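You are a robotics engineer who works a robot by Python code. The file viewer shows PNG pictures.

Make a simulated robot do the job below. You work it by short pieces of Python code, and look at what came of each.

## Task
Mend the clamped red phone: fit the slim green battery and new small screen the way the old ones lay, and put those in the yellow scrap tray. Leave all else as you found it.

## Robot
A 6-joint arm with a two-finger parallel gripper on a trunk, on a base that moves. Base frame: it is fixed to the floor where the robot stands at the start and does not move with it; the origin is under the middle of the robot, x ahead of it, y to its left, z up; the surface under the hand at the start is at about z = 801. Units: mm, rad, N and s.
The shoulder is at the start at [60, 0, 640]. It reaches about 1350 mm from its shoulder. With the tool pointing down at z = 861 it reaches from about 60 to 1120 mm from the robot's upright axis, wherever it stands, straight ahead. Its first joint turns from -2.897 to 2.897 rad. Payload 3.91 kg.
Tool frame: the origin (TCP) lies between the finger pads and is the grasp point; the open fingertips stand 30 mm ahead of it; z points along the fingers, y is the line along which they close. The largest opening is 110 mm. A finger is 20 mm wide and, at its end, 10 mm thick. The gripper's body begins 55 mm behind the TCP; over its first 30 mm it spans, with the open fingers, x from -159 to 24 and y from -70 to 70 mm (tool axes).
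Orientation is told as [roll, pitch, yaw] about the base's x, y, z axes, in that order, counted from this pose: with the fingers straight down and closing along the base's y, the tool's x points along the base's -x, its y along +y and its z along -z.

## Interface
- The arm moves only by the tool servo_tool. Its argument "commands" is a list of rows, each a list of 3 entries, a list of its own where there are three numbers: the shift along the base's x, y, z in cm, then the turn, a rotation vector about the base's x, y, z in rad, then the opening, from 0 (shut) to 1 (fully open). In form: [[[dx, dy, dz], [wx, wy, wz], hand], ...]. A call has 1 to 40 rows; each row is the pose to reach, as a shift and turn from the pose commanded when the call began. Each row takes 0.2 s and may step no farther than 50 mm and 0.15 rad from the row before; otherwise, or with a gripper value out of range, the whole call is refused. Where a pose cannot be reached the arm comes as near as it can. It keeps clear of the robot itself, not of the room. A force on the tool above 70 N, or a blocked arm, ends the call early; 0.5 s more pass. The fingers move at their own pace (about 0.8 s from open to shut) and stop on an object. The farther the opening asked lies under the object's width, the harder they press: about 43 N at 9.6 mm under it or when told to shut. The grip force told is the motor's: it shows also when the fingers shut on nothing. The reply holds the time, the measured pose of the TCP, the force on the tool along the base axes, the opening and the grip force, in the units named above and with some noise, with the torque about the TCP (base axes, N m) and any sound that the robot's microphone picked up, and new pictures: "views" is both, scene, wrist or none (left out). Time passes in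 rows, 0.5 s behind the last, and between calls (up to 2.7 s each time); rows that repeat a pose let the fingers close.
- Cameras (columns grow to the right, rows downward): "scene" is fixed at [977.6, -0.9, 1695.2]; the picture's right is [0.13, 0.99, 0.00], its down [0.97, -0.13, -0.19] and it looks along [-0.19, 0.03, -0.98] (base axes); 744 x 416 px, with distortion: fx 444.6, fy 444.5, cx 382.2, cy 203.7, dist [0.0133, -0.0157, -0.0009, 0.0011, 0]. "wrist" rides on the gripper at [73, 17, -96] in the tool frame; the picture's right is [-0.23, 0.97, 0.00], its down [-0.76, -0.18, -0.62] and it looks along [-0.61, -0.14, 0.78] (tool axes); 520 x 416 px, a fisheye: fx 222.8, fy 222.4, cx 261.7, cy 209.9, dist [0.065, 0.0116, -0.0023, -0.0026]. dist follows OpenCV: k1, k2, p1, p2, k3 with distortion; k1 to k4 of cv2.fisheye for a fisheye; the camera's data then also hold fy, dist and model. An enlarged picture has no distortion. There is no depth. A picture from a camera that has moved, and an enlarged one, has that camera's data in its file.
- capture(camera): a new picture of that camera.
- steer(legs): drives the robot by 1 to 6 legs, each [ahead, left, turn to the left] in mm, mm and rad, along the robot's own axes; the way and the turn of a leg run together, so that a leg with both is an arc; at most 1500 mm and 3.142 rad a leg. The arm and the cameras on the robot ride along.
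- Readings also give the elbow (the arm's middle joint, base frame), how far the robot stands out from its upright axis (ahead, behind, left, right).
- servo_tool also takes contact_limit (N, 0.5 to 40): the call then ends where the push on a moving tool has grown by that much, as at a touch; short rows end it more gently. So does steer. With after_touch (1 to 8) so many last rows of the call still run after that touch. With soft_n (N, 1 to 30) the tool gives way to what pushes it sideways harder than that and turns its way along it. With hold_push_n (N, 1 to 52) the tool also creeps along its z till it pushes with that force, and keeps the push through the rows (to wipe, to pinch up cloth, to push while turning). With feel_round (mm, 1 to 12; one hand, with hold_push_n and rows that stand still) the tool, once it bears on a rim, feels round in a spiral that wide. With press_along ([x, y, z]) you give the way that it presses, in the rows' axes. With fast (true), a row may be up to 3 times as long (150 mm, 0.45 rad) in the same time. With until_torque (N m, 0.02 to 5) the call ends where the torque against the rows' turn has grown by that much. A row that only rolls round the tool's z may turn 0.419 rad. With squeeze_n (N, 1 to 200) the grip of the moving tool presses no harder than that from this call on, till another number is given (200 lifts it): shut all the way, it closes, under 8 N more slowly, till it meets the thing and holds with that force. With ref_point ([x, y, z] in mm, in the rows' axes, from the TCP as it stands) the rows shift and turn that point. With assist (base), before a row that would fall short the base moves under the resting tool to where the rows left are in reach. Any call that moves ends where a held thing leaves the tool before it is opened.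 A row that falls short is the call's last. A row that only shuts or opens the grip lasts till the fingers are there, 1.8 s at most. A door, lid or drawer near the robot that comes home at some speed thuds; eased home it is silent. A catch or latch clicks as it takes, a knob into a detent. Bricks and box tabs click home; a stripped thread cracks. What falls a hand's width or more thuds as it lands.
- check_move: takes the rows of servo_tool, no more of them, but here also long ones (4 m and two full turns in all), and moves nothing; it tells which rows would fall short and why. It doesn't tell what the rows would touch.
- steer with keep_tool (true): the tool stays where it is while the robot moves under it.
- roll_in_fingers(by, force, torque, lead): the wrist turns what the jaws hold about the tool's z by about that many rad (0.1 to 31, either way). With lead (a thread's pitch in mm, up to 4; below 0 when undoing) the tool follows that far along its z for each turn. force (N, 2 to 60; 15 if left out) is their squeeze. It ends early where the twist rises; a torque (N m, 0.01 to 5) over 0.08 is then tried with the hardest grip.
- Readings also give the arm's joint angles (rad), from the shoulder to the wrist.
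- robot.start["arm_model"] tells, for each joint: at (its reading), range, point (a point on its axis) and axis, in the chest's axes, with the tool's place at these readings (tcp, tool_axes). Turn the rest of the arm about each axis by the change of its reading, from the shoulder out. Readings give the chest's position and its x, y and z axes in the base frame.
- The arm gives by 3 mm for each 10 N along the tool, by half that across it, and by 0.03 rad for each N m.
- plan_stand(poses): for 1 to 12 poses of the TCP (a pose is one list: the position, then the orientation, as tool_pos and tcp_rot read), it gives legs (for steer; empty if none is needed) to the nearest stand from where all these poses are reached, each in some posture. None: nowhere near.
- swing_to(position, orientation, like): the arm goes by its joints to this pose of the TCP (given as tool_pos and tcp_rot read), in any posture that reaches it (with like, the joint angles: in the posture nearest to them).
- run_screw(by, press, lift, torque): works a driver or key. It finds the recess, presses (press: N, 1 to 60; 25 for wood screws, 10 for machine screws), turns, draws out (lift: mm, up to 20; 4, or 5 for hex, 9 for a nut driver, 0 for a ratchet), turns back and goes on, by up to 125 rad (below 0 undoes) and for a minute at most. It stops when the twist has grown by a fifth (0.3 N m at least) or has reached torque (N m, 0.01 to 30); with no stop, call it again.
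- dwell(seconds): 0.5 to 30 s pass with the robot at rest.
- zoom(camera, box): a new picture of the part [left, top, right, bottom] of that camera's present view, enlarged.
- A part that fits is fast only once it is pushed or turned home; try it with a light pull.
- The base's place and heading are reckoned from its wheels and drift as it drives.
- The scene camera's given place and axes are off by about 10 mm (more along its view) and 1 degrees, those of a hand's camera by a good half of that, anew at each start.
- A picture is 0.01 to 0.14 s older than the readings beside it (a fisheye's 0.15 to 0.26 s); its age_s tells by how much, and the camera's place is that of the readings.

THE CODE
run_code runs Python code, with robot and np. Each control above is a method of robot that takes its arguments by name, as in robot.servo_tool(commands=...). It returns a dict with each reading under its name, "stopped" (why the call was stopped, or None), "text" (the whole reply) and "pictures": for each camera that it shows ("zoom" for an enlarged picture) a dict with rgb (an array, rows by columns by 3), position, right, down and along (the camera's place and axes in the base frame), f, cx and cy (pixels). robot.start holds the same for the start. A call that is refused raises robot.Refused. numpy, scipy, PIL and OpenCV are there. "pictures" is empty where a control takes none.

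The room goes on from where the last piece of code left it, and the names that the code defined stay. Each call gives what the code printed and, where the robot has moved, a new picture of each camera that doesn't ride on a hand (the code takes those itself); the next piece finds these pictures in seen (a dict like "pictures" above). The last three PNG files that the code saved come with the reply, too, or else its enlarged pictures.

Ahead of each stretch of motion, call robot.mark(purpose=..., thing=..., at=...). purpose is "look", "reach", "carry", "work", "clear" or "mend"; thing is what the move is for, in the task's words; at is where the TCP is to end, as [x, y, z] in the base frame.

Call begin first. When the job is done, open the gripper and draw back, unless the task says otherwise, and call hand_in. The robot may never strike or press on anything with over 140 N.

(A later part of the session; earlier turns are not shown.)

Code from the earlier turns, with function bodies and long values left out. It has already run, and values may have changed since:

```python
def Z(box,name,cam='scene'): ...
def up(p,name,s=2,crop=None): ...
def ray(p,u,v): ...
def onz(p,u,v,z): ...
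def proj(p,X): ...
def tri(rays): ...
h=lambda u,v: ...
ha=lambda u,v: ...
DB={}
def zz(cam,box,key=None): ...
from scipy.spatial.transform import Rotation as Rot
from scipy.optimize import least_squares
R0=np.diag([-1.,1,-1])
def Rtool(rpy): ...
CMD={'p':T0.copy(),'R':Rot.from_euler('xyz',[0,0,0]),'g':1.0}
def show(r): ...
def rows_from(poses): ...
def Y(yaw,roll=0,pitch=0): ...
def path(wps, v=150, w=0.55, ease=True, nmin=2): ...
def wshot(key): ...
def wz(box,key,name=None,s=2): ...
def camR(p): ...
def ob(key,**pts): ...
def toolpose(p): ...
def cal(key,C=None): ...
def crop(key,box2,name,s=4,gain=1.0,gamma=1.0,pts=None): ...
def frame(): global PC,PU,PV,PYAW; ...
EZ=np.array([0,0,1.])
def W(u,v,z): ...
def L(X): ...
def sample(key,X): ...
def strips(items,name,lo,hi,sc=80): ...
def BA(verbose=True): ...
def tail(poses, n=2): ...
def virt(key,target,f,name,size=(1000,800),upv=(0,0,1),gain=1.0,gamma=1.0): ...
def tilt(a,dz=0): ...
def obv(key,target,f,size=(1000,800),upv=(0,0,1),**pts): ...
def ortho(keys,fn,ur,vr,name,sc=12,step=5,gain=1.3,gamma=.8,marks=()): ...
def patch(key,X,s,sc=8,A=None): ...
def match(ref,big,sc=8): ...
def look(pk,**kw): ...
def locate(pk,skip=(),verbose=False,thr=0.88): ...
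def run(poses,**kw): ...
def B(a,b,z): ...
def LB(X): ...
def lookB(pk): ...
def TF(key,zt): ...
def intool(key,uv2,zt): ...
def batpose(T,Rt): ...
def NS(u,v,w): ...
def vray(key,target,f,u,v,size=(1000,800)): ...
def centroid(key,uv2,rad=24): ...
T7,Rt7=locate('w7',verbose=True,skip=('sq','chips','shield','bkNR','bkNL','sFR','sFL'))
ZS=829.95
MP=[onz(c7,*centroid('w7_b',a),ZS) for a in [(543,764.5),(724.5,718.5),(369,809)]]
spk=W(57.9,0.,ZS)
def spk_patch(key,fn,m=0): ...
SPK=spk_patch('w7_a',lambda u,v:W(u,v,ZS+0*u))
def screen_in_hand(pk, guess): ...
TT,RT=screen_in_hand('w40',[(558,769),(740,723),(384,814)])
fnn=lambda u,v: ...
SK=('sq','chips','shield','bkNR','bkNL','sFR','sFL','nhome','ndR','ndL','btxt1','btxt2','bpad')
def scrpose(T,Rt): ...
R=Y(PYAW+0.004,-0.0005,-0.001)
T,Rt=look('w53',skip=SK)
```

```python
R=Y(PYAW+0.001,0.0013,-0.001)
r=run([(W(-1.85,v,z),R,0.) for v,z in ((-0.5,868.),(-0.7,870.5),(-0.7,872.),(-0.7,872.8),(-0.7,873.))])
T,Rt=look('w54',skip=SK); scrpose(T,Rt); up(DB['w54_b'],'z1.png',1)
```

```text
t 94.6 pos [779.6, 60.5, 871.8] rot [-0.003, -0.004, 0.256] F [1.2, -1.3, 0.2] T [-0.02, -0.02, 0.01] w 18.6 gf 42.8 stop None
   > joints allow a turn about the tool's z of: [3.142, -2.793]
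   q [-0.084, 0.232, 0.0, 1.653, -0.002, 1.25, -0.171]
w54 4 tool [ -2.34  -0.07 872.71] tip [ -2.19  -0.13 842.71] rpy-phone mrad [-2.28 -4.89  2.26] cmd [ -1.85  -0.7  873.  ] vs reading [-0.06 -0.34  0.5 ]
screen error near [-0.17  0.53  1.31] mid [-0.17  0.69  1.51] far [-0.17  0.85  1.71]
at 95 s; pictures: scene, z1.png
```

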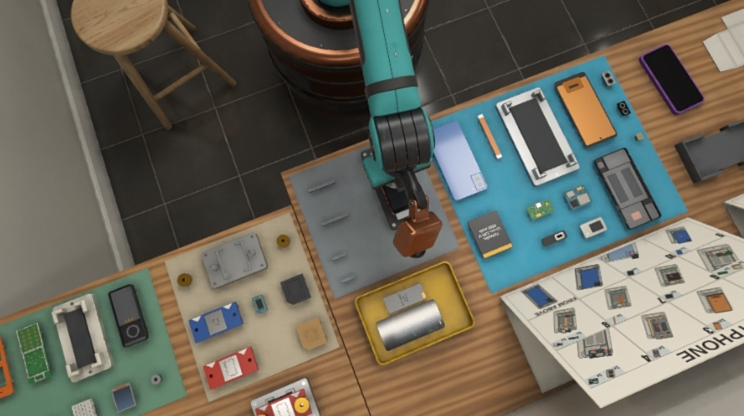

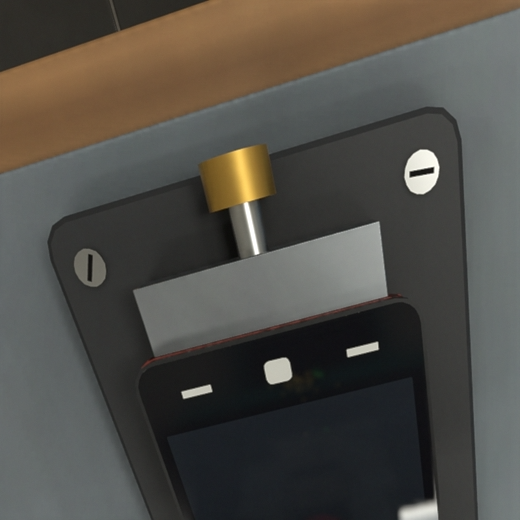

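```python
R=Y(PYAW+0.000,-0.0008,0.0)
r=run([(W(-1.85,v,z),R,0.) for v,z in ((-1.1,871.5),(-1.15,870.),(-1.2,868.7),(-1.2,868.1),(-1.2,868.),(-1.2,868.))])
T,Rt=look('w55',skip=SK); scrpose(T,Rt); up(DB['w55_b'],'z1.png',1)
```

```text
t 95.9 pos [779.2, 57.6, 872.4] rot [0.001, -0.004, 0.254] F [0.7, 0.3, 7.6] T [0.01, 0.0, 0.04] w 18.6 gf 42.4 stop None
   > joints allow a turn about the tool's z of: [3.142, -2.793]
   q [-0.08, 0.232, 0.0, 1.656, 0.0, 1.244, -0.173]
w55 4 tool [ -3.1   -0.97 871.08] tip [ -2.94  -0.94 841.08] rpy-phone mrad [ 0.94 -5.22  1.36] cmd [ -1.85  -1.2  868.  ] vs reading [-1.06  0.46 -0.67]
screen error near [-0.91 -0.19 -0.33] mid [-0.91 -0.08 -0.11] far [-0.91  0.02  0.11]
at 96 s; pictures: scene, z1.png
```

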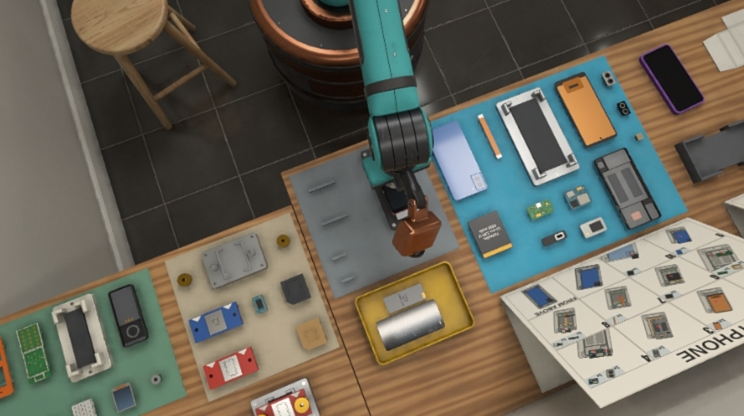

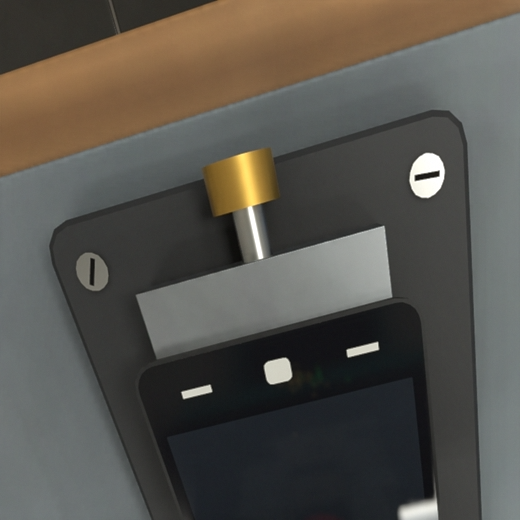

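```python
r=run([(W(u,-1.25,z),R,0.) for u,z in ((-1.4,868.),(-1.2,868.),(-1.2,868.),(-1.2,868.))])
T,Rt=look('w56',skip=SK); scrpose(T,Rt); up(DB['w56_b'],'z1.png',1)
```

```text
t 96.8 pos [779.6, 57.2, 872.4] rot [-0.002, -0.004, 0.255] F [1.1, -2.0, 5.4] T [-0.06, -0.02, 0.03] w 18.6 gf 43.0 stop None
   > mean force: [0.58, -0.68, 5.52]
   > joints allow a turn about the tool's z of: [3.142, -2.793]
   q [-0.082, 0.232, 0.0, 1.655, -0.002, 1.246, -0.171]
w56 4 tool [ -2.78  -1.36 871.15] tip [ -2.63  -1.43 841.15] rpy-phone mrad [-2.29 -4.97  1.78] cmd [ -1.2   -1.25 868.  ] vs reading [-0.73  0.86 -0.27]
screen error near [-0.6  -0.74 -0.25] mid [-0.6  -0.61 -0.05] far [-0.6  -0.48  0.16]
at 97 s; pictures: scene, z1.png
```

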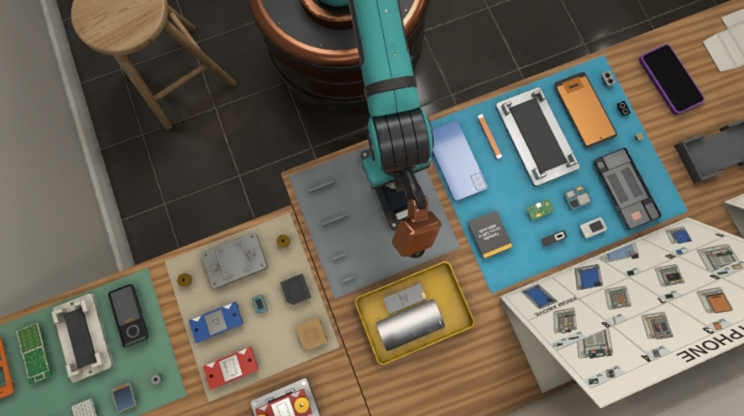

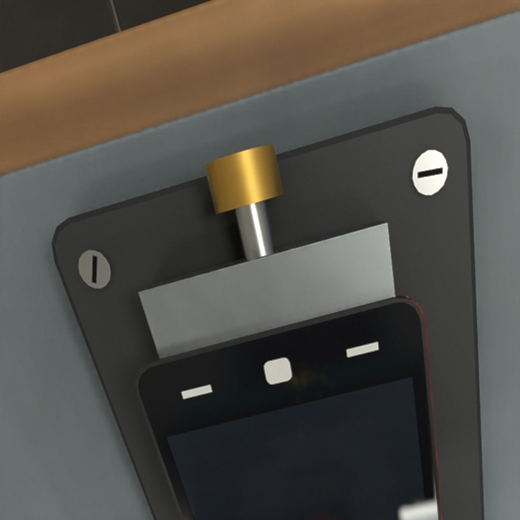

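```python
r=run([(W(u,v,z),R,0.) for u,v,z in ((-1.2,-1.2,866.8),(-0.8,-0.1,866.5),(-0.8,-0.1,866.5),(-0.8,-0.1,866.5),(-0.8,-0.1,866.5))])
T,Rt=look('w57',skip=SK); scrpose(T,Rt); up(DB['w57_b'],'z1.png',1)
```

```text
t 97.9 pos [779.2, 60.6, 871.3] rot [-0.002, -0.004, 0.255] F [-0.5, -3.0, 9.0] T [-0.06, 0.05, -0.04] w 18.6 gf 43.2 stop None
   > mean force: [-0.62, -1.83, 10.09]
   > joints allow a turn about the tool's z of: [3.142, -2.793]
   q [-0.084, 0.234, 0.0, 1.655, -0.003, 1.246, -0.169]
w57 4 tool [ -2.4    0.18 871.12] tip [ -2.25   0.08 841.12] rpy-phone mrad [-3.16 -4.82  2.78] cmd [ -0.8  -0.1 866.5] vs reading [-0.39 -0.44 -0.1 ]
screen error near [-0.23  0.7  -0.27] mid [-0.23  0.89 -0.07] far [-0.23  1.09  0.12]
at 98 s; pictures: scene, z1.png
```

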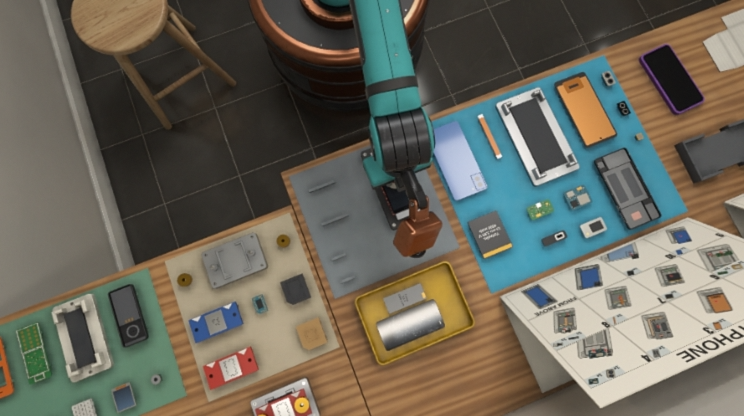

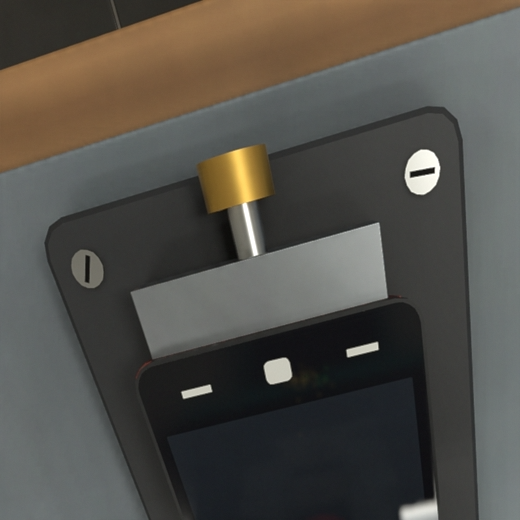

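```python
r=run([(W(u,v,z),R,0.) for u,v,z in ((-1.0,-1.25,867.5),(-1.0,-1.3,868.),(-1.0,-1.3,868.),(-1.0,-1.3,867.),(-1.1,-1.3,865.),(-1.2,-1.3,863.))])
T,Rt=look('w58',skip=SK); scrpose(T,Rt)
r=run([(W(u,v,z),R,0.) for u,v,z in ((-1.2,-1.3,861.5),(-1.2,-1.3,860.),(-1.2,-1.3,858.8),(-1.2,-1.3,858.5),(-1.2,-1.3,858.5))])
T,Rt=look('w59',skip=SK); scrpose(T,Rt); up(DB['w59_b'],'z1.png',1)
```

```text
t 99.3 pos [777.3, 58.5, 871.9] rot [-0.001, -0.009, 0.255] F [1.5, 4.1, 17.6] T [0.1, -0.02, -0.02] w 18.6 gf 42.2 stop None
   > joints allow a turn about the tool's z of: [3.142, -2.793]
   q [-0.08, 0.232, 0.0, 1.656, 0.002, 1.243, -0.175]
w58 4 tool [ -2.67  -0.04 871.2 ] tip [ -2.4   -0.05 841.2 ] rpy-phone mrad [-0.39 -9.06  2.39] cmd [ -1.2  -1.3 863. ] vs reading [ 0.85  0.59 -0.41]
screen error near [-0.33  0.63 -0.45] mid [-0.33  0.79  0.01] far [-0.33  0.96  0.47]
t 100.4 pos [777.4, 58.4, 871.8] rot [0.001, -0.003, 0.256] F [-3.5, 1.8, 28.7] T [0.1, 0.11, -0.01] w 18.6 gf 42.6 stop None
   > joints allow a turn about the tool's z of: [3.142, -2.793]
   q [-0.08, 0.236, 0.0, 1.653, 0.002, 1.246, -0.175]
w59 4 tool [ -2.78  -0.61 870.87] tip [ -2.63  -0.55 840.87] rpy-phone mrad [ 1.95 -5.14  2.56] cmd [ -1.2  -1.3 858.5] vs reading [-0.1   0.77 -0.4 ]
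screen error near [-0.6   0.13 -0.54] mid [-0.6   0.31 -0.32] far [-0.6   0.49 -0.11]
at 100 s; pictures: scene, z1.png
```

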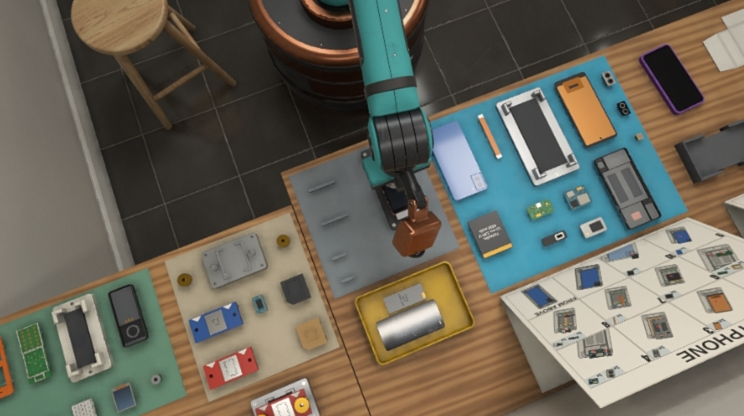

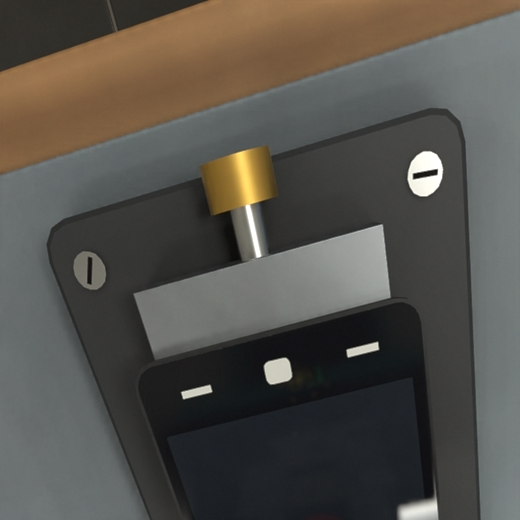

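```python
r=run([(W(-1.3,-1.1,z),R,0.) for z in (862.,866.,869.5,871.5,872.6,872.9,872.9)])
T,Rt=look('w60',skip=SK); scrpose(T,Rt); up(DB['w60_b'],'z1.png',1)
```

```text
t 101.9 pos [778.2, 58.5, 873.7] rot [-0.001, -0.001, 0.256] F [0.7, 1.3, -0.4] T [0.05, -0.03, -0.03] w 18.6 gf 42.8 stop None
   > joints allow a turn about the tool's z of: [3.142, -2.793]
   q [-0.08, 0.232, 0.0, 1.651, 0.0, 1.251, -0.175]
w60 4 tool [ -2.43  -1.63 872.75] tip [ -2.34  -1.63 842.75] rpy-phone mrad [-0.25 -3.05  2.67] cmd [ -1.3  -1.1 872.9] vs reading [ 0.42 -0.   -0.35]
screen error near [-0.34 -0.98  1.47] mid [-0.34 -0.79  1.55] far [-0.34 -0.61  1.64]
at 102 s; pictures: scene, z1.png
```

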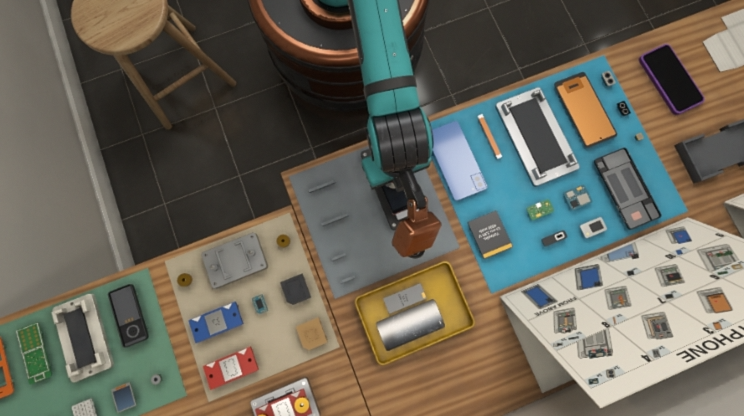

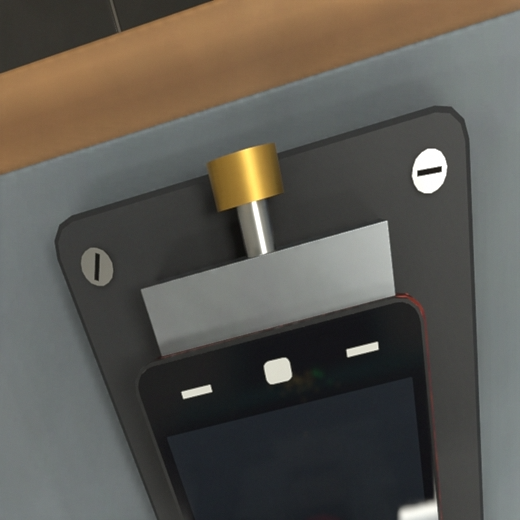

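```python
R=Y(PYAW-0.001,0.0005,0.0)
r=run([(W(-1.3,-0.9,z),R,0.) for z in (876.,881.,881.5,878.,875.,874.2,874.)])
T,Rt=look('w61',skip=SK); scrpose(T,Rt)
TT2,RT2=screen_in_hand('w61',[(556,741),(726,699),(394,784)])
up(DB['w61_a'],'z1.png',1)
```

```text
t 103.4 pos [780.6, 57.8, 874.4] rot [-0.004, -0.003, 0.254] F [-0.6, 0.1, -0.6] T [0.04, 0.0, 0.01] w 18.6 gf 42.4 stop None
   > joints allow a turn about the tool's z of: [3.142, -2.793]
   q [-0.08, 0.232, 0.0, 1.649, 0.0, 1.253, -0.173]
w61 4 tool [ -2.    -1.02 875.65] tip [ -1.9   -1.08 845.65] rpy-phone mrad [-2.27 -3.44  2.26] cmd [ -1.3  -0.9 874. ] vs reading [-1.45  0.67  1.27]
screen error near [ 0.11 -0.43  4.35] mid [ 0.11 -0.27  4.45] far [ 0.11 -0.1   4.56]
[-0.57  0.05] 0.8184045 [-0.18  0.05  0.09 -0.02  0.09 -0.04 -0.08 -0.29 -0.01  0.02  0.02 -0.04]
[-0.01 -0.01] 0.8252527 [-0.21  0.04 -0.03  0.02  0.22 -0.12 -0.12 -0.29  0.27  0.17 -0.77 -0.04  0.04  0.14]
[-0.02 -0.  ] 0.8252207 [-0.21  0.04 -0.03  0.03  0.22 -0.14 -0.12 -0.29  0.27  0.18 -0.77 -0.04  0.05  0.14]
target [ -2.12  -0.79 871.18] [-0.96 -3.24 -1.03]
at 103 s; pictures: scene, z1.png
```

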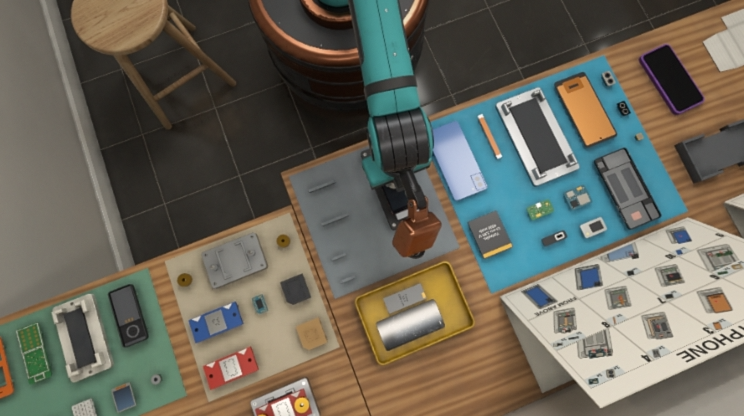

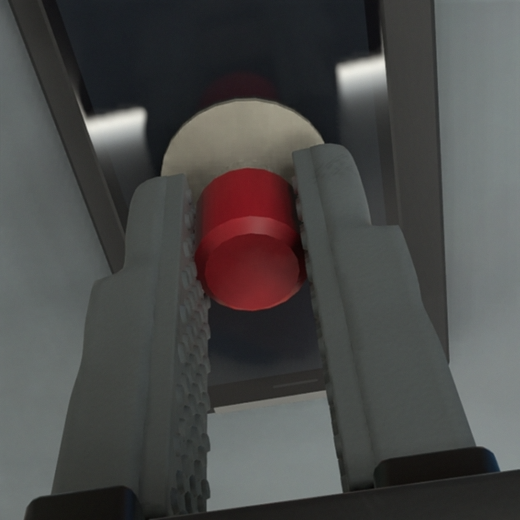

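```python
r=run([(W(-1.3,-0.85,z),R,0.) for z in (871.,867.5,863.5,860.,858.,857.5,857.5,857.5,857.5)])
T,Rt=look('w62',skip=SK); scrpose(T,Rt); up(DB['w62_b'],'z1.png',1)
```

```text
t 105.3 pos [779.6, 59.2, 871.1] rot [-0.004, -0.008, 0.253] F [-0.6, -1.3, 31.2] T [-0.05, 0.0, 0.04] w 18.6 gf 42.8 stop None
   > mean force: [0.4, -0.69, 30.78]
   > joints allow a turn about the tool's z of: [3.142, -2.793]
   q [-0.082, 0.236, 0.0, 1.655, -0.002, 1.241, -0.171]
w62 4 tool [ -2.29  -0.48 871.01] tip [ -2.01  -0.58 841.01] rpy-phone mrad [-3.44 -9.41  1.44] cmd [ -1.3   -0.85 857.5 ] vs reading [-0.05 -0.54 -0.19]
screen error near [ 0.07  0.11 -0.65] mid [ 0.06  0.22 -0.17] far [0.06 0.33 0.31]
at 105 s; pictures: scene, z1.png
```

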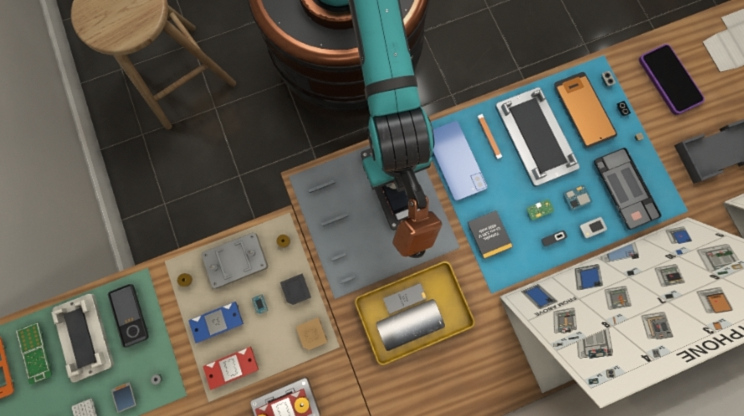

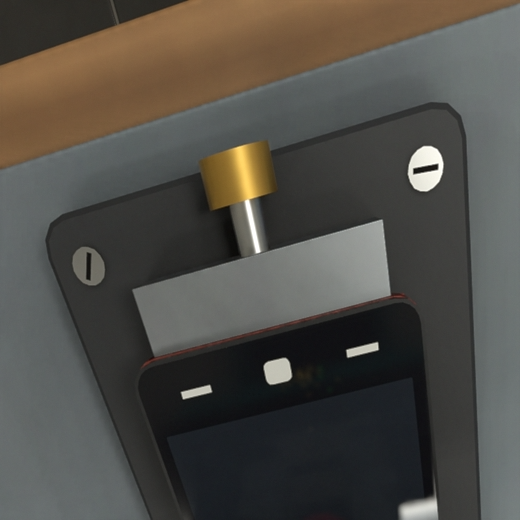

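```python
def marks(pk,guess=[(556,741),(726,699),(394,784)]):
    c=cal(pk+'_b'); M=[onz(c,*centroid(pk+'_b',a),ZS) for a in guess]; print('marks vs old',(L(np.array(M))-L(np.array(MP)))[:,:2].tolist().__repr__()[:0],np.round((L(np.array(M))-L(np.array(MP)))[:,:2],2).tolist(),[np.round(centroid(pk+'_b',a),2).tolist() for a in guess])
marks('w61'); marks('w59'); marks('w62')
r=run([(W(-1.3,-0.85,z),R,0.) for z in (861.5,866.,869.5,871.5,872.5,872.7,872.7,872.7)])
T,Rt=look('w63',skip=SK); scrpose(T,Rt); marks('w63'); up(DB['w63_b'],'z1.png',1)
```

```text
marks vs old  [[0.93, -0.77], [0.87, -0.22], [1.0, -1.35]] [[277.55, 370.47], [362.08, 349.03], [196.29, 391.35]]
marks vs old  [[-0.63, 0.15], [-0.67, 0.13], [-0.57, 0.17]] [[277.62, 370.64], [362.3, 349.2], [196.25, 391.55]]
marks vs old  [[0.04, 0.08], [0.0, 0.05], [0.08, 0.1]] [[277.39, 370.81], [362.09, 349.42], [196.07, 391.64]]
t 107.0 pos [778.6, 59.1, 873.3] rot [-0.001, -0.002, 0.254] F [0.0, -0.4, 0.0] T [-0.02, -0.02, 0.01] w 18.6 gf 43.1 stop None
   > mean force: [-0.02, -0.21, -0.56]
   > joints allow a turn about the tool's z of: [3.142, -2.793]
   q [-0.082, 0.232, 0.0, 1.651, -0.002, 1.25, -0.171]
w63 4 tool [ -2.19  -0.93 872.72] tip [ -2.09  -0.96 842.72] rpy-phone mrad [-0.83 -3.45  2.08] cmd [ -1.3   -0.85 872.7 ] vs reading [-0.49 -0.38  0.11]
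screen error near [-0.08 -0.27  1.42] mid [-0.08 -0.12  1.53] far [-0.08  0.03  1.64]
marks vs old  [[0.21, -0.43], [0.16, -0.24], [0.27, -0.64]] [[277.43, 370.51], [361.98, 349.05], [196.14, 391.4]]
at 107 s; pictures: scene, z1.png
```

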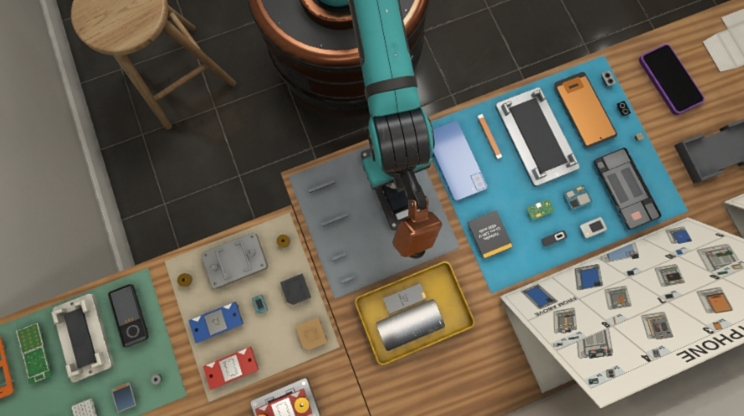

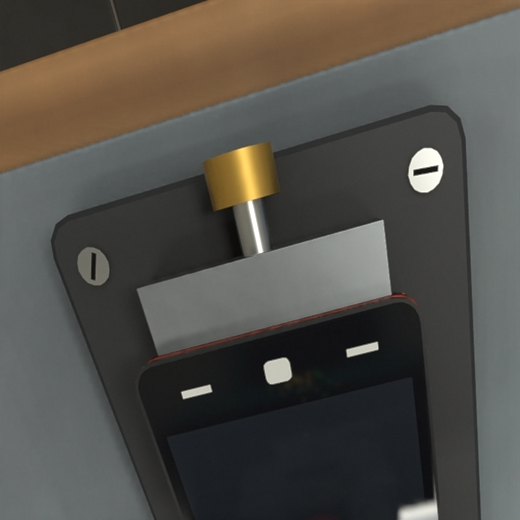

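```python
r=run([(W(-1.3,-0.85,z),R,0.) for z in (869.,865.,862.3,862.)])
T,Rt=look('w64',skip=SK); e=scrpose(T,Rt); marks('w64'); up(DB['w64_b'],'z1.png',1)
```

```text
t 107.9 pos [780.0, 59.5, 870.7] rot [-0.005, -0.006, 0.256] F [0.6, -0.6, 18.8] T [0.01, -0.02, 0.0] w 18.6 gf 42.9 stop None
   > joints allow a turn about the tool's z of: [3.142, -2.793]
   q [-0.082, 0.236, 0.0, 1.653, -0.002, 1.243, -0.171]
w64 4 tool [ -1.67  -0.63 871.05] tip [ -1.44  -0.75 841.05] rpy-phone mrad [-4.11 -7.49  2.95] cmd [ -1.3   -0.85 862.  ] vs reading [-0.39  0.2   0.5 ]
screen error near [ 0.61 -0.15 -0.51] mid [ 0.61  0.05 -0.14] far [0.61 0.26 0.22]
marks vs old  [[0.59, -0.18], [0.53, -0.21], [0.67, -0.17]] [[277.4, 370.69], [362.02, 349.3], [196.11, 391.54]]
at 108 s; pictures: scene, z1.png
```

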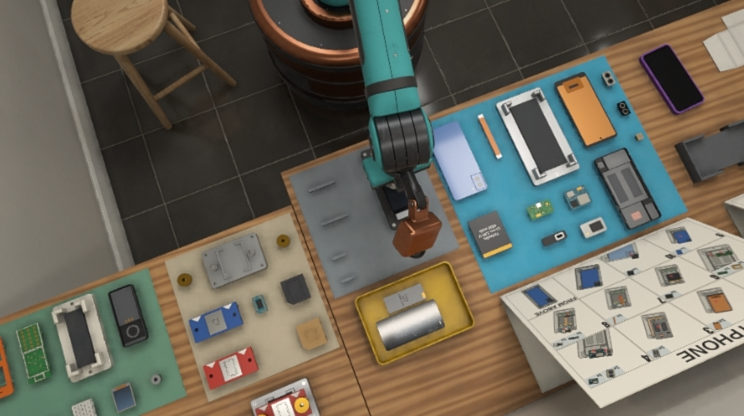

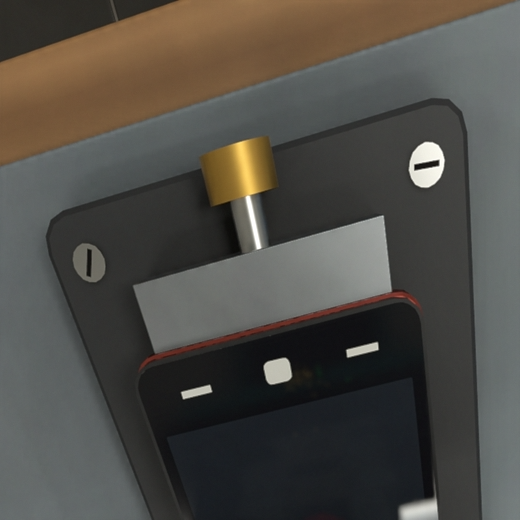

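```python
TA=T.copy(); PIV2=TA+[0,0,-41.2]-16.5*PV; OFF=CMD['p']-TA; RB=R
def peel(a,dz=0,du=-0.7):
    Q=Rot.from_rotvec(a*PU); return (PIV2+Q.apply(TA-PIV2)+OFF+du*PU+2.8*a*PV+[0,0,dz],Q*RB,0.)
robot.mark(purpose='work',thing='suction cup',at=list(peel(0.16)[0]-OFF))
r=run([peel(a) for a in (0.01,0.03,0.05,0.07,0.08)])
T,Rt=look('w65',skip=SK); marks('w65',[tuple(proj(cal('w65_b'),P)*2) for P in MP]); up(DB['w65_b'],'z1.png',1); up(DB['w65_a'],'z2.png',1)
```

```text
t 109.3 pos [780.6, 56.3, 872.0] rot [0.08, -0.003, 0.253] F [0.1, 2.5, 19.9] T [-0.02, -0.01, 0.01] w 18.6 gf 43.1 stop None
   > joints allow a turn about the tool's z of: [3.142, -2.793]
   q [-0.054, 0.243, 0.0, 1.642, 0.082, 1.267, -0.225]
w65 4 tool [ -1.77  -4.39 871.68] tip [ -1.65  -2.   841.77] rpy-phone mrad [79.51 -4.24  1.27] cmd [ -2.    -3.97 863.19] vs reading [-0.49 -0.28  0.02]
marks vs old  [[0.34, -0.5], [0.31, -0.51], [0.37, -0.46]] [[276.92, 369.75], [360.26, 347.27], [195.59, 391.98]]
at 109 s; pictures: scene, z1.png, z2.png
```

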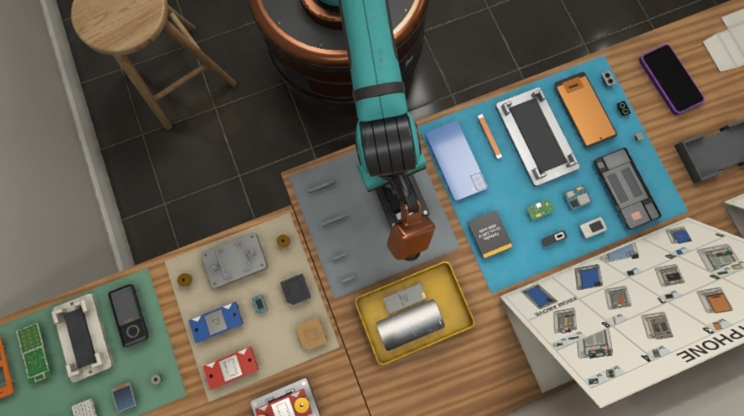

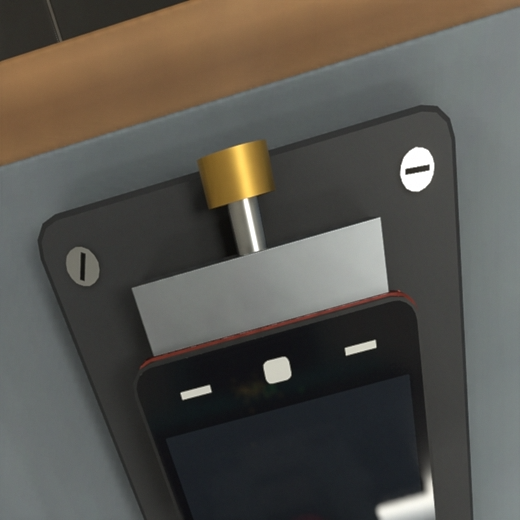

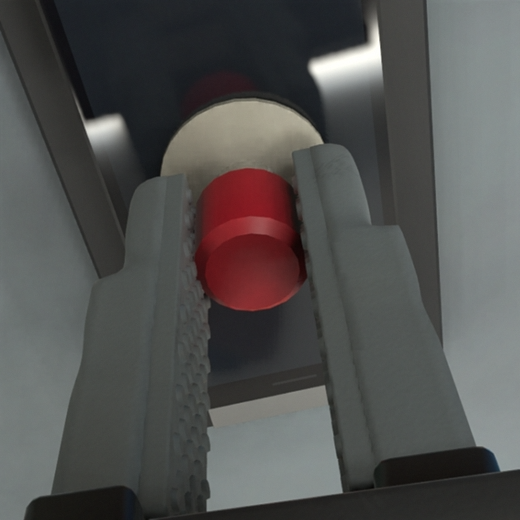

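```python
def peel(a,dz=0,du=-0.7,dv=1.4):
    Q=Rot.from_rotvec(a*PU); return (PIV2+Q.apply(TA-PIV2)+OFF+du*PU+(2.8*a+dv)*PV+[0,0,dz],Q*RB,0.)
r=run([peel(a) for a in (0.10,0.13,0.16,0.185,0.2,0.203)])
T,Rt=look('w66',skip=SK); marks('w66',[tuple(proj(cal('w66_b'),P)*2) for P in MP]); up(DB['w66_b'],'z1.png',1); up(DB['w66_a'],'z2.png',1)
```

```text
t 110.7 pos [780.2, 50.2, 872.4] rot [0.199, -0.002, 0.253] F [0.9, -0.8, 19.0] T [-0.2, -0.08, -0.02] w 18.6 gf 43.4 stop None
   > joints allow a turn about the tool's z of: [3.316, -2.618]
   > heard: snap
   q [-0.016, 0.251, 0.0, 1.635, 0.199, 1.3, -0.295]
w66 4 tool [ -2.2   -8.96 872.24] tip [ -2.09  -3.06 842.83] rpy-phone mrad [197.92  -3.93   1.34] cmd [ -2.    -7.53 864.48] vs reading [ 0.11 -0.33  0.13]
marks vs old  [[-0.01, -0.35], [-0.01, -0.32], [-0.0, -0.34]] [[275.21, 369.45], [355.94, 345.81], [194.5, 393.36]]
at 111 s; pictures: scene, z1.png, z2.png
```

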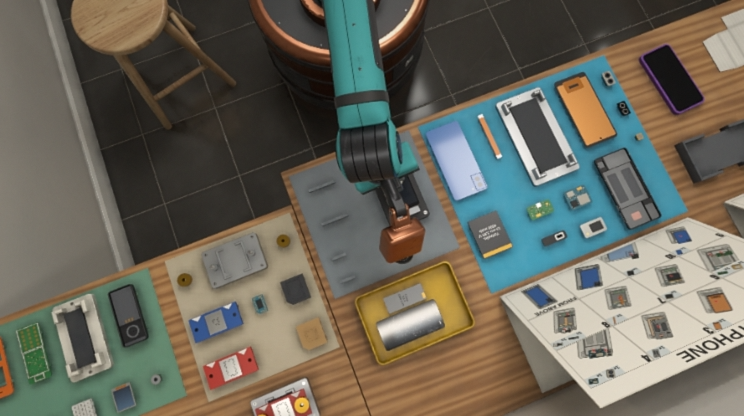

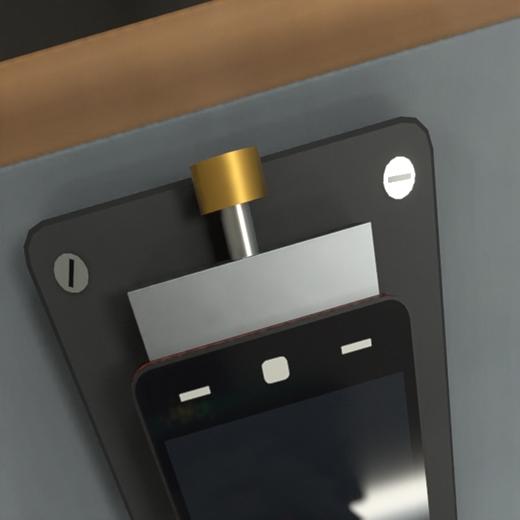

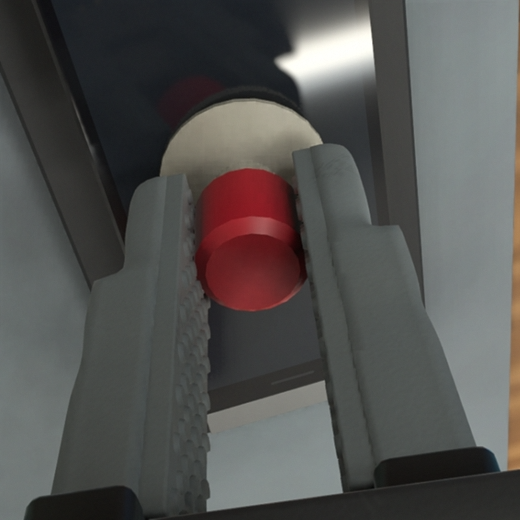

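```python
robot.mark(purpose='work',thing='new small screen',at=list(TT))
r=run([peel(a,dz,dv=dv) for a,dz,dv in ((0.17,1,1.2),(0.11,2,0.8),(0.05,2,0.4),(0.01,1.5,0.1),(0.0,1,0.),(0.,1,0.))])
r=run([peel(0.,dz,dv=0.) for dz in (4.5,8,10,11,11.2,11.2,11.2)])
T,Rt=look('w67',skip=SK); marks('w67',[tuple(proj(cal('w67_b'),P)*2) for P in MP]); up(DB['w67_b'],'z1.png',2); up(DB['w67_a'],'z2.png',1)
```

```text
t 112.1 pos [778.5, 58.7, 873.1] rot [0.002, -0.009, 0.251] F [1.2, -1.0, 23.7] T [0.06, -0.06, -0.03] w 18.6 gf 42.6 stop None
   > joints allow a turn about the tool's z of: [3.142, -2.793]
   q [-0.08, 0.234, 0.0, 1.651, 0.003, 1.246, -0.171]
t 113.8 pos [777.8, 59.0, 874.8] rot [-0.002, -0.002, 0.251] F [0.9, -0.6, 0.2] T [-0.01, -0.05, -0.01] w 18.6 gf 43.0 stop None
   > mean force: [2.15, -1.16, -0.4]
   > joints allow a turn about the tool's z of: [3.142, -2.793]
   > heard: pop
   q [-0.082, 0.23, 0.0, 1.651, 0.0, 1.251, -0.169]
w67 4 tool [ -2.85  -0.38 873.77] tip [ -2.77  -0.43 843.77] rpy-phone mrad [-1.7  -2.86 -0.93] cmd [ -2.    -0.85 873.2 ] vs reading [-0.27 -0.42 -0.65]
marks vs old  [[-0.63, 0.3], [-0.79, 0.4], [-0.46, 0.09]] [[277.65, 368.47], [361.15, 346.34], [197.14, 390.06]]
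at 114 s; pictures: scene, z1.png, z2.png
```

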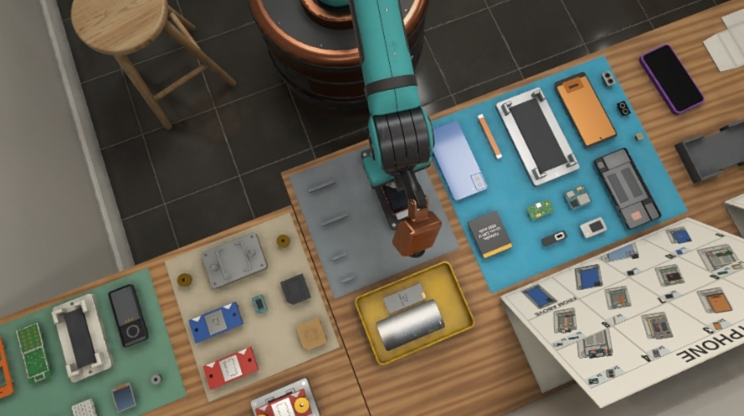

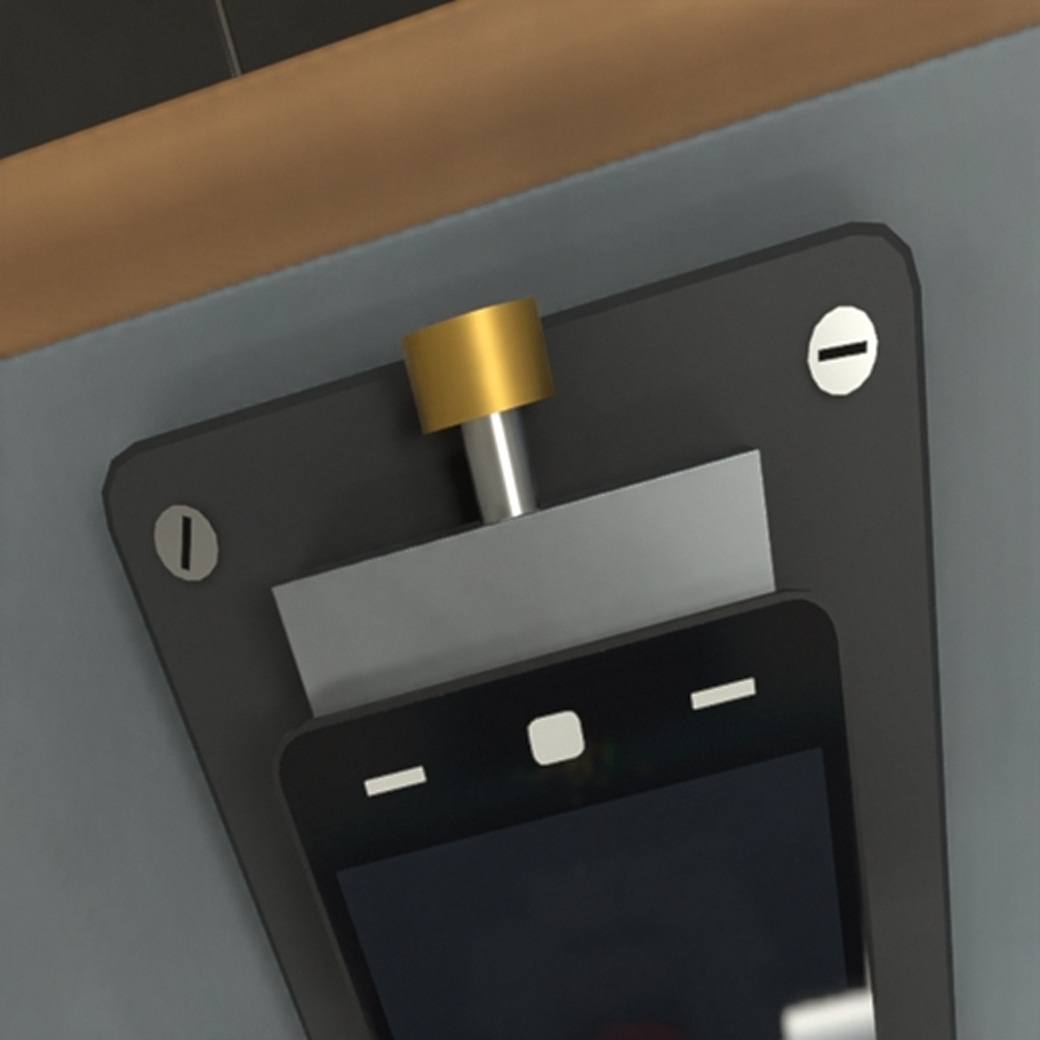

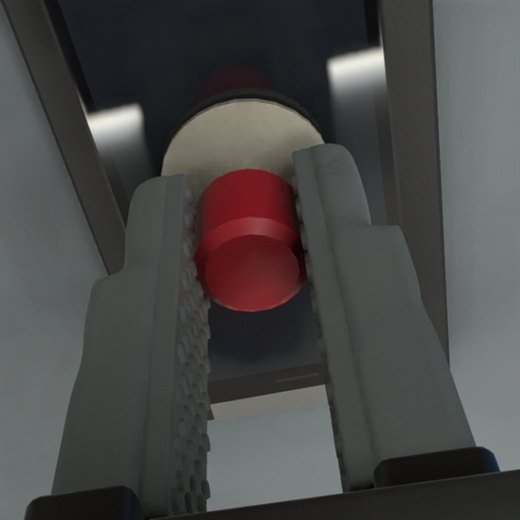

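```python
locate('w66',skip=SK,verbose=True); locate('w66',skip=SK+('sNL',),verbose=True); marks('w66',[tuple(proj(cal('w66_b'),P)*2) for P in MP])
robot.mark(purpose='mend',thing='new small screen',at=list(TT))
r=run([(W(-1.8,-0.85,z),RB,0.) for z in (876.,880.,882.,882.3)])
T,Rt=look('w68',skip=SK)
def screen_in_hand(pk,guess):
    cb=cal(pk+'_b'); ca=cal(pk+'_a'); obs=[centroid(pk+'_b',a) for a in guess]; print(np.array(obs).tolist())
    def X(e,P):
        Tt=T7+e[:3]; Rr=Rot.from_rotvec(e[3:]).as_matrix()@Rt7
        return cb['T']+((P-Tt)@Rr)@cb['Rt'].T
    e0=np.array([0,0,1.5,0,-0.004,0]); e=e0.copy(); so=None
    for it in range(3):
        def res(e):
            r=list(np.ravel([(proj(cb,X(e,P))-o)/.2 for P,o in zip(MP,obs)]))+list((e-e0)/[5,5,2,.01,.01,.05])
            if so is not None: r+=list((proj(ca,X(e,spk))-so)/.3)
            return np.array(r)
        s=least_squares(res,e,x_scale='jac'); e=s.x
        d,sc=match(SPK,spk_patch(pk+'_a',lambda u,v:X(e,W(u,v,ZS+0*u)),2.))
        if d is not None: so=proj(ca,X(e,spk+d[0]*PU+d[1]*PV))
        print(d,sc,s.fun)
    Tt=T7+e[:3]; Rr=Rot.from_rotvec(e[3:]).as_matrix()@Rt7
    print('target',L(Tt),(Rot.from_matrix(Rr@R0).as_euler('xyz')-[0,0,PYAW])*1000)
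    return Tt,Rr
TT,RT=screen_in_hand('w68',[(556,738),(723,693),(395,781)]); scrpose(T,Rt)
up(DB['w68_a'],'z1.png',2); up(DB['w68_b'],'z2.png',1)
```

```text
[('sNL', 0.92, [-0.8, 0.2]), ('sNR', 0.99, [-0.6, 0.2]), ('jNL', 1.0, [0.6, -0.4]), ('jNR', 0.99, [0.6, 0.0])]
w66 4 tool [ -2.2   -8.96 872.24] tip [ -2.09  -3.06 842.83] rpy-phone mrad [197.92  -3.93   1.34] cmd [ -2.    -0.85 873.2 ] vs reading [ 0.11 -0.33  0.13]
[('sNR', 0.99, [-0.5, 0.3]), ('jNL', 1.0, [-0.0, -0.3]), ('jNR', 0.99, [0.5, 0.0])]
w66 3 tool [ -2.21  -8.94 872.57] tip [ -2.11  -3.03 843.16] rpy-phone mrad [198.09  -3.87   1.41] cmd [ -2.    -0.85 873.2 ] vs reading [ 0.09 -0.31  0.45]
marks vs old  [[0.04, -0.29], [0.03, -0.21], [0.04, -0.31]] [[275.21, 369.45], [355.94, 345.81], [194.5, 393.36]]
t 115.0 pos [778.5, 60.2, 881.9] rot [0.0, 0.0, 0.251] F [0.8, 0.2, -0.3] T [0.01, -0.02, 0.0] w 18.6 gf 43.5 stop None
   > joints allow a turn about the tool's z of: [3.142, -2.793]
   q [-0.084, 0.227, 0.0, 1.641, 0.0, 1.267, -0.168]
w68 4 tool [ -3.45   0.58 881.48] tip [ -3.39   0.58 851.48] rpy-phone mrad [-0.01 -2.01 -1.56] cmd [ -1.8   -0.85 882.3 ] vs reading [-0.54  0.06 -0.35]
[[277.181453122417, 369.2558683618847], [360.5109792645405, 346.3190922702608], [196.00152354864147, 391.8668259366125]]
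[-0.2  -1.09] 0.6814578 [-2.05  0.58  0.98 -0.19  1.06 -0.4  -0.04 -0.51 -0.31  1.1   0.22 -0.36]
[ 0.01 -0.11] 0.716909 [-1.27  0.3   0.72  1.93 -0.15 -2.19 -0.01 -0.65 -0.24  3.72  0.87 -0.18  1.27 -0.22]
[-0.  -0.1] 0.717125 [-1.26  0.3   0.72  1.96 -0.17 -2.21 -0.01 -0.65 -0.24  3.75  0.88 -0.17  1.29 -0.22]
target [ -2.05  -2.63 871.93] [37.18 -3.19 -7.91]
screen error near [-1.47  1.28  9.57] mid [-1.47  1.66  9.48] far [-1.47  2.05  9.39]
at 115 s; pictures: scene, z1.png, z2.png
```

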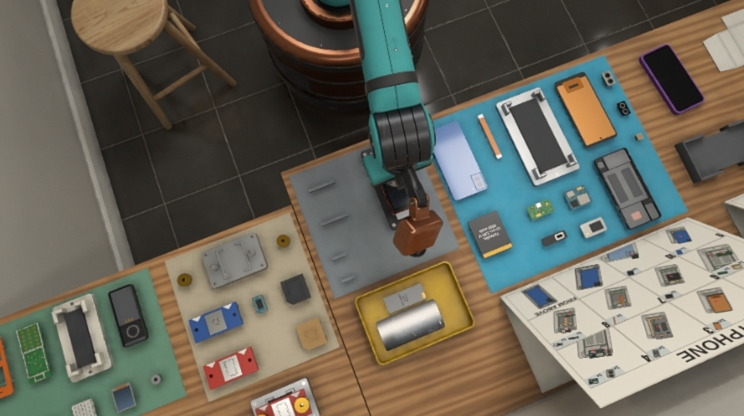

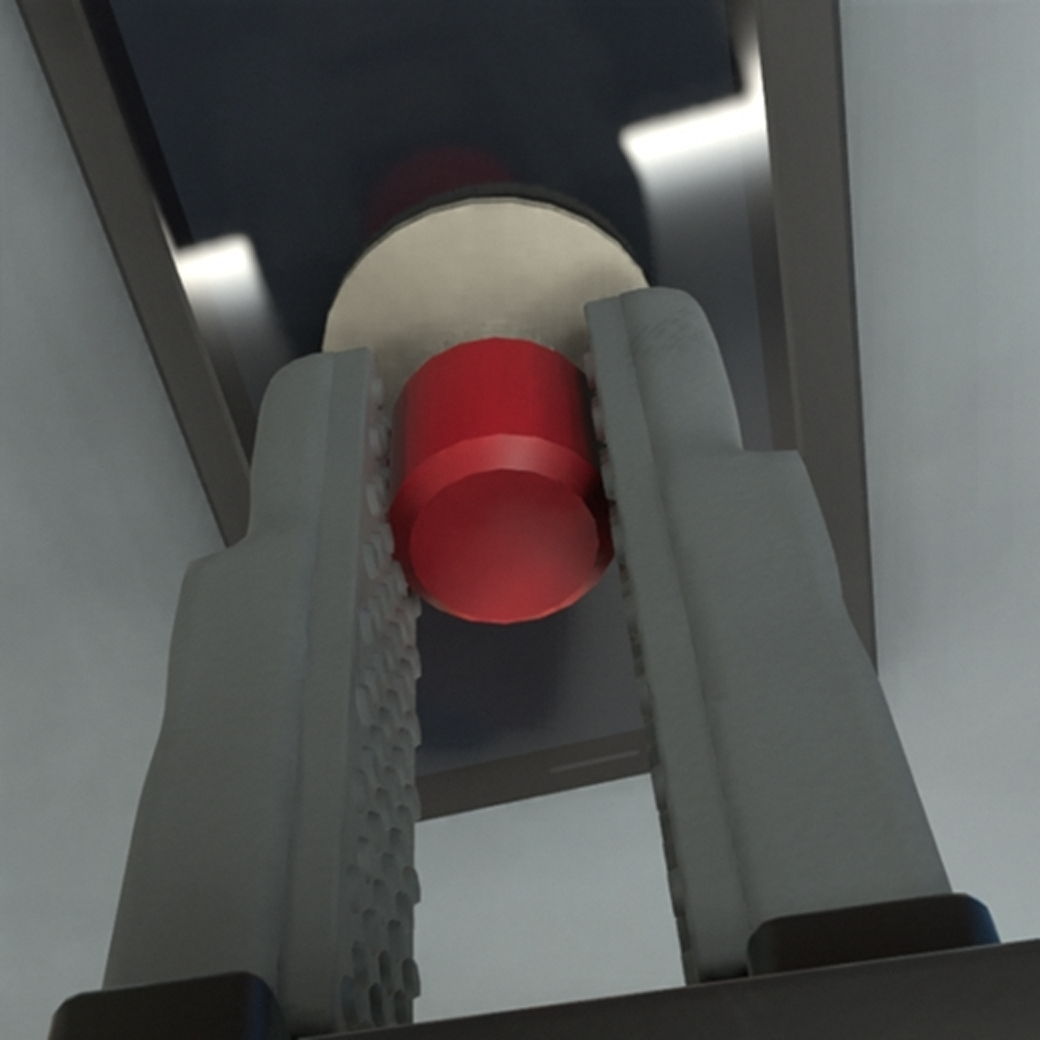

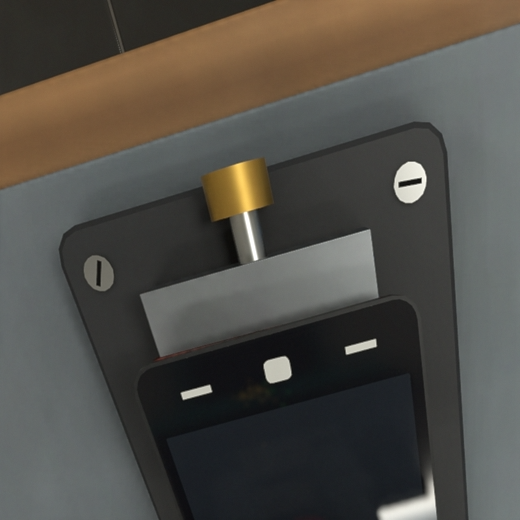

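```python
def screen_in_hand(pk,guess):
    cb=cal(pk+'_b'); ca=cal(pk+'_a'); obs=[centroid(pk+'_b',a) for a in guess]
    def X(e,P):
        Tt=T7+e[:3]; Rr=Rot.from_rotvec(e[3]*PU+e[4]*PV+e[5]*EZ).as_matrix()@Rt7
        return cb['T']+((P-Tt)@Rr)@cb['Rt'].T
    e0=np.array([0,-4,1.,0.07,-0.005,0]); e=e0.copy(); so=None
    for it in range(3):
        def res(e):
            r=list(np.ravel([(proj(cb,X(e,P))-o)/.15 for P,o in zip(MP,obs)]))+list((e-e0)/[5,8,2,.1,.01,.05])
            if so is not None: r+=list((proj(ca,X(e,spk))-so)/.3)
            return np.array(r)
        s=least_squares(res,e,x_scale='jac'); e=s.x
        d,sc=match(SPK,spk_patch(pk+'_a',lambda u,v:X(e,W(u,v,ZS+0*u)),2.))
        if d is not None: so=proj(ca,X(e,spk+d[0]*PU+d[1]*PV))
    print(d,sc,s.fun)
    Tt=T7+e[:3]; Rr=Rot.from_rotvec(e[3]*PU+e[4]*PV+e[5]*EZ).as_matrix()@Rt7
    print('target',L(Tt),(Rot.from_matrix(Rr@R0).as_euler('xyz')-[0,0,PYAW])*1000)
    return Tt,Rr
TT,RT=screen_in_hand('w68',[(556,738),(723,693),(395,781)])
tl=L(TT); eul=Rot.from_matrix(RT@R0).as_euler('xyz')
assert 0.03<eul[0]<0.12
R=Y(eul[2]-0.001,eul[0]+0.001,eul[1]+0.002)
r=run(tail(path([(W(tl[0]+0.85,tl[1],875.),R,0.)],v=20,w=0.12),3))
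T,Rt=look('w69',skip=SK); scrpose(T,Rt); up(DB['w69_b'],'z1.png',1)
```

```text
[ 0. -0.] 0.74050903 [ 0.01  0.03  0.01 -0.01 -0.01 -0.01  0.06 -0.07 -0.02  0.01  0.11 -0.15 -0.   -0.01]
target [ -2.04  -4.01 871.86] [70.61 -2.4  -6.53]
t 116.4 pos [780.4, 54.5, 873.7] rot [0.068, -0.002, 0.243] F [0.3, 0.7, -0.3] T [0.0, -0.01, 0.02] w 18.6 gf 43.0 stop None
   > joints allow a turn about the tool's z of: [3.142, -2.793]
   q [-0.058, 0.237, 0.0, 1.642, 0.07, 1.269, -0.204]
w69 4 tool [ -1.95  -3.8  874.53] tip [ -1.87  -1.76 844.6 ] rpy-phone mrad [ 67.95  -1.78 -10.56] cmd [ -1.19  -4.01 875.  ] vs reading [-0.72  0.43  0.45]
screen error near [0.08 0.34 2.7 ] mid [0.08 0.09 2.66] far [ 0.08 -0.16  2.62]
at 116 s; pictures: scene, z1.png
```

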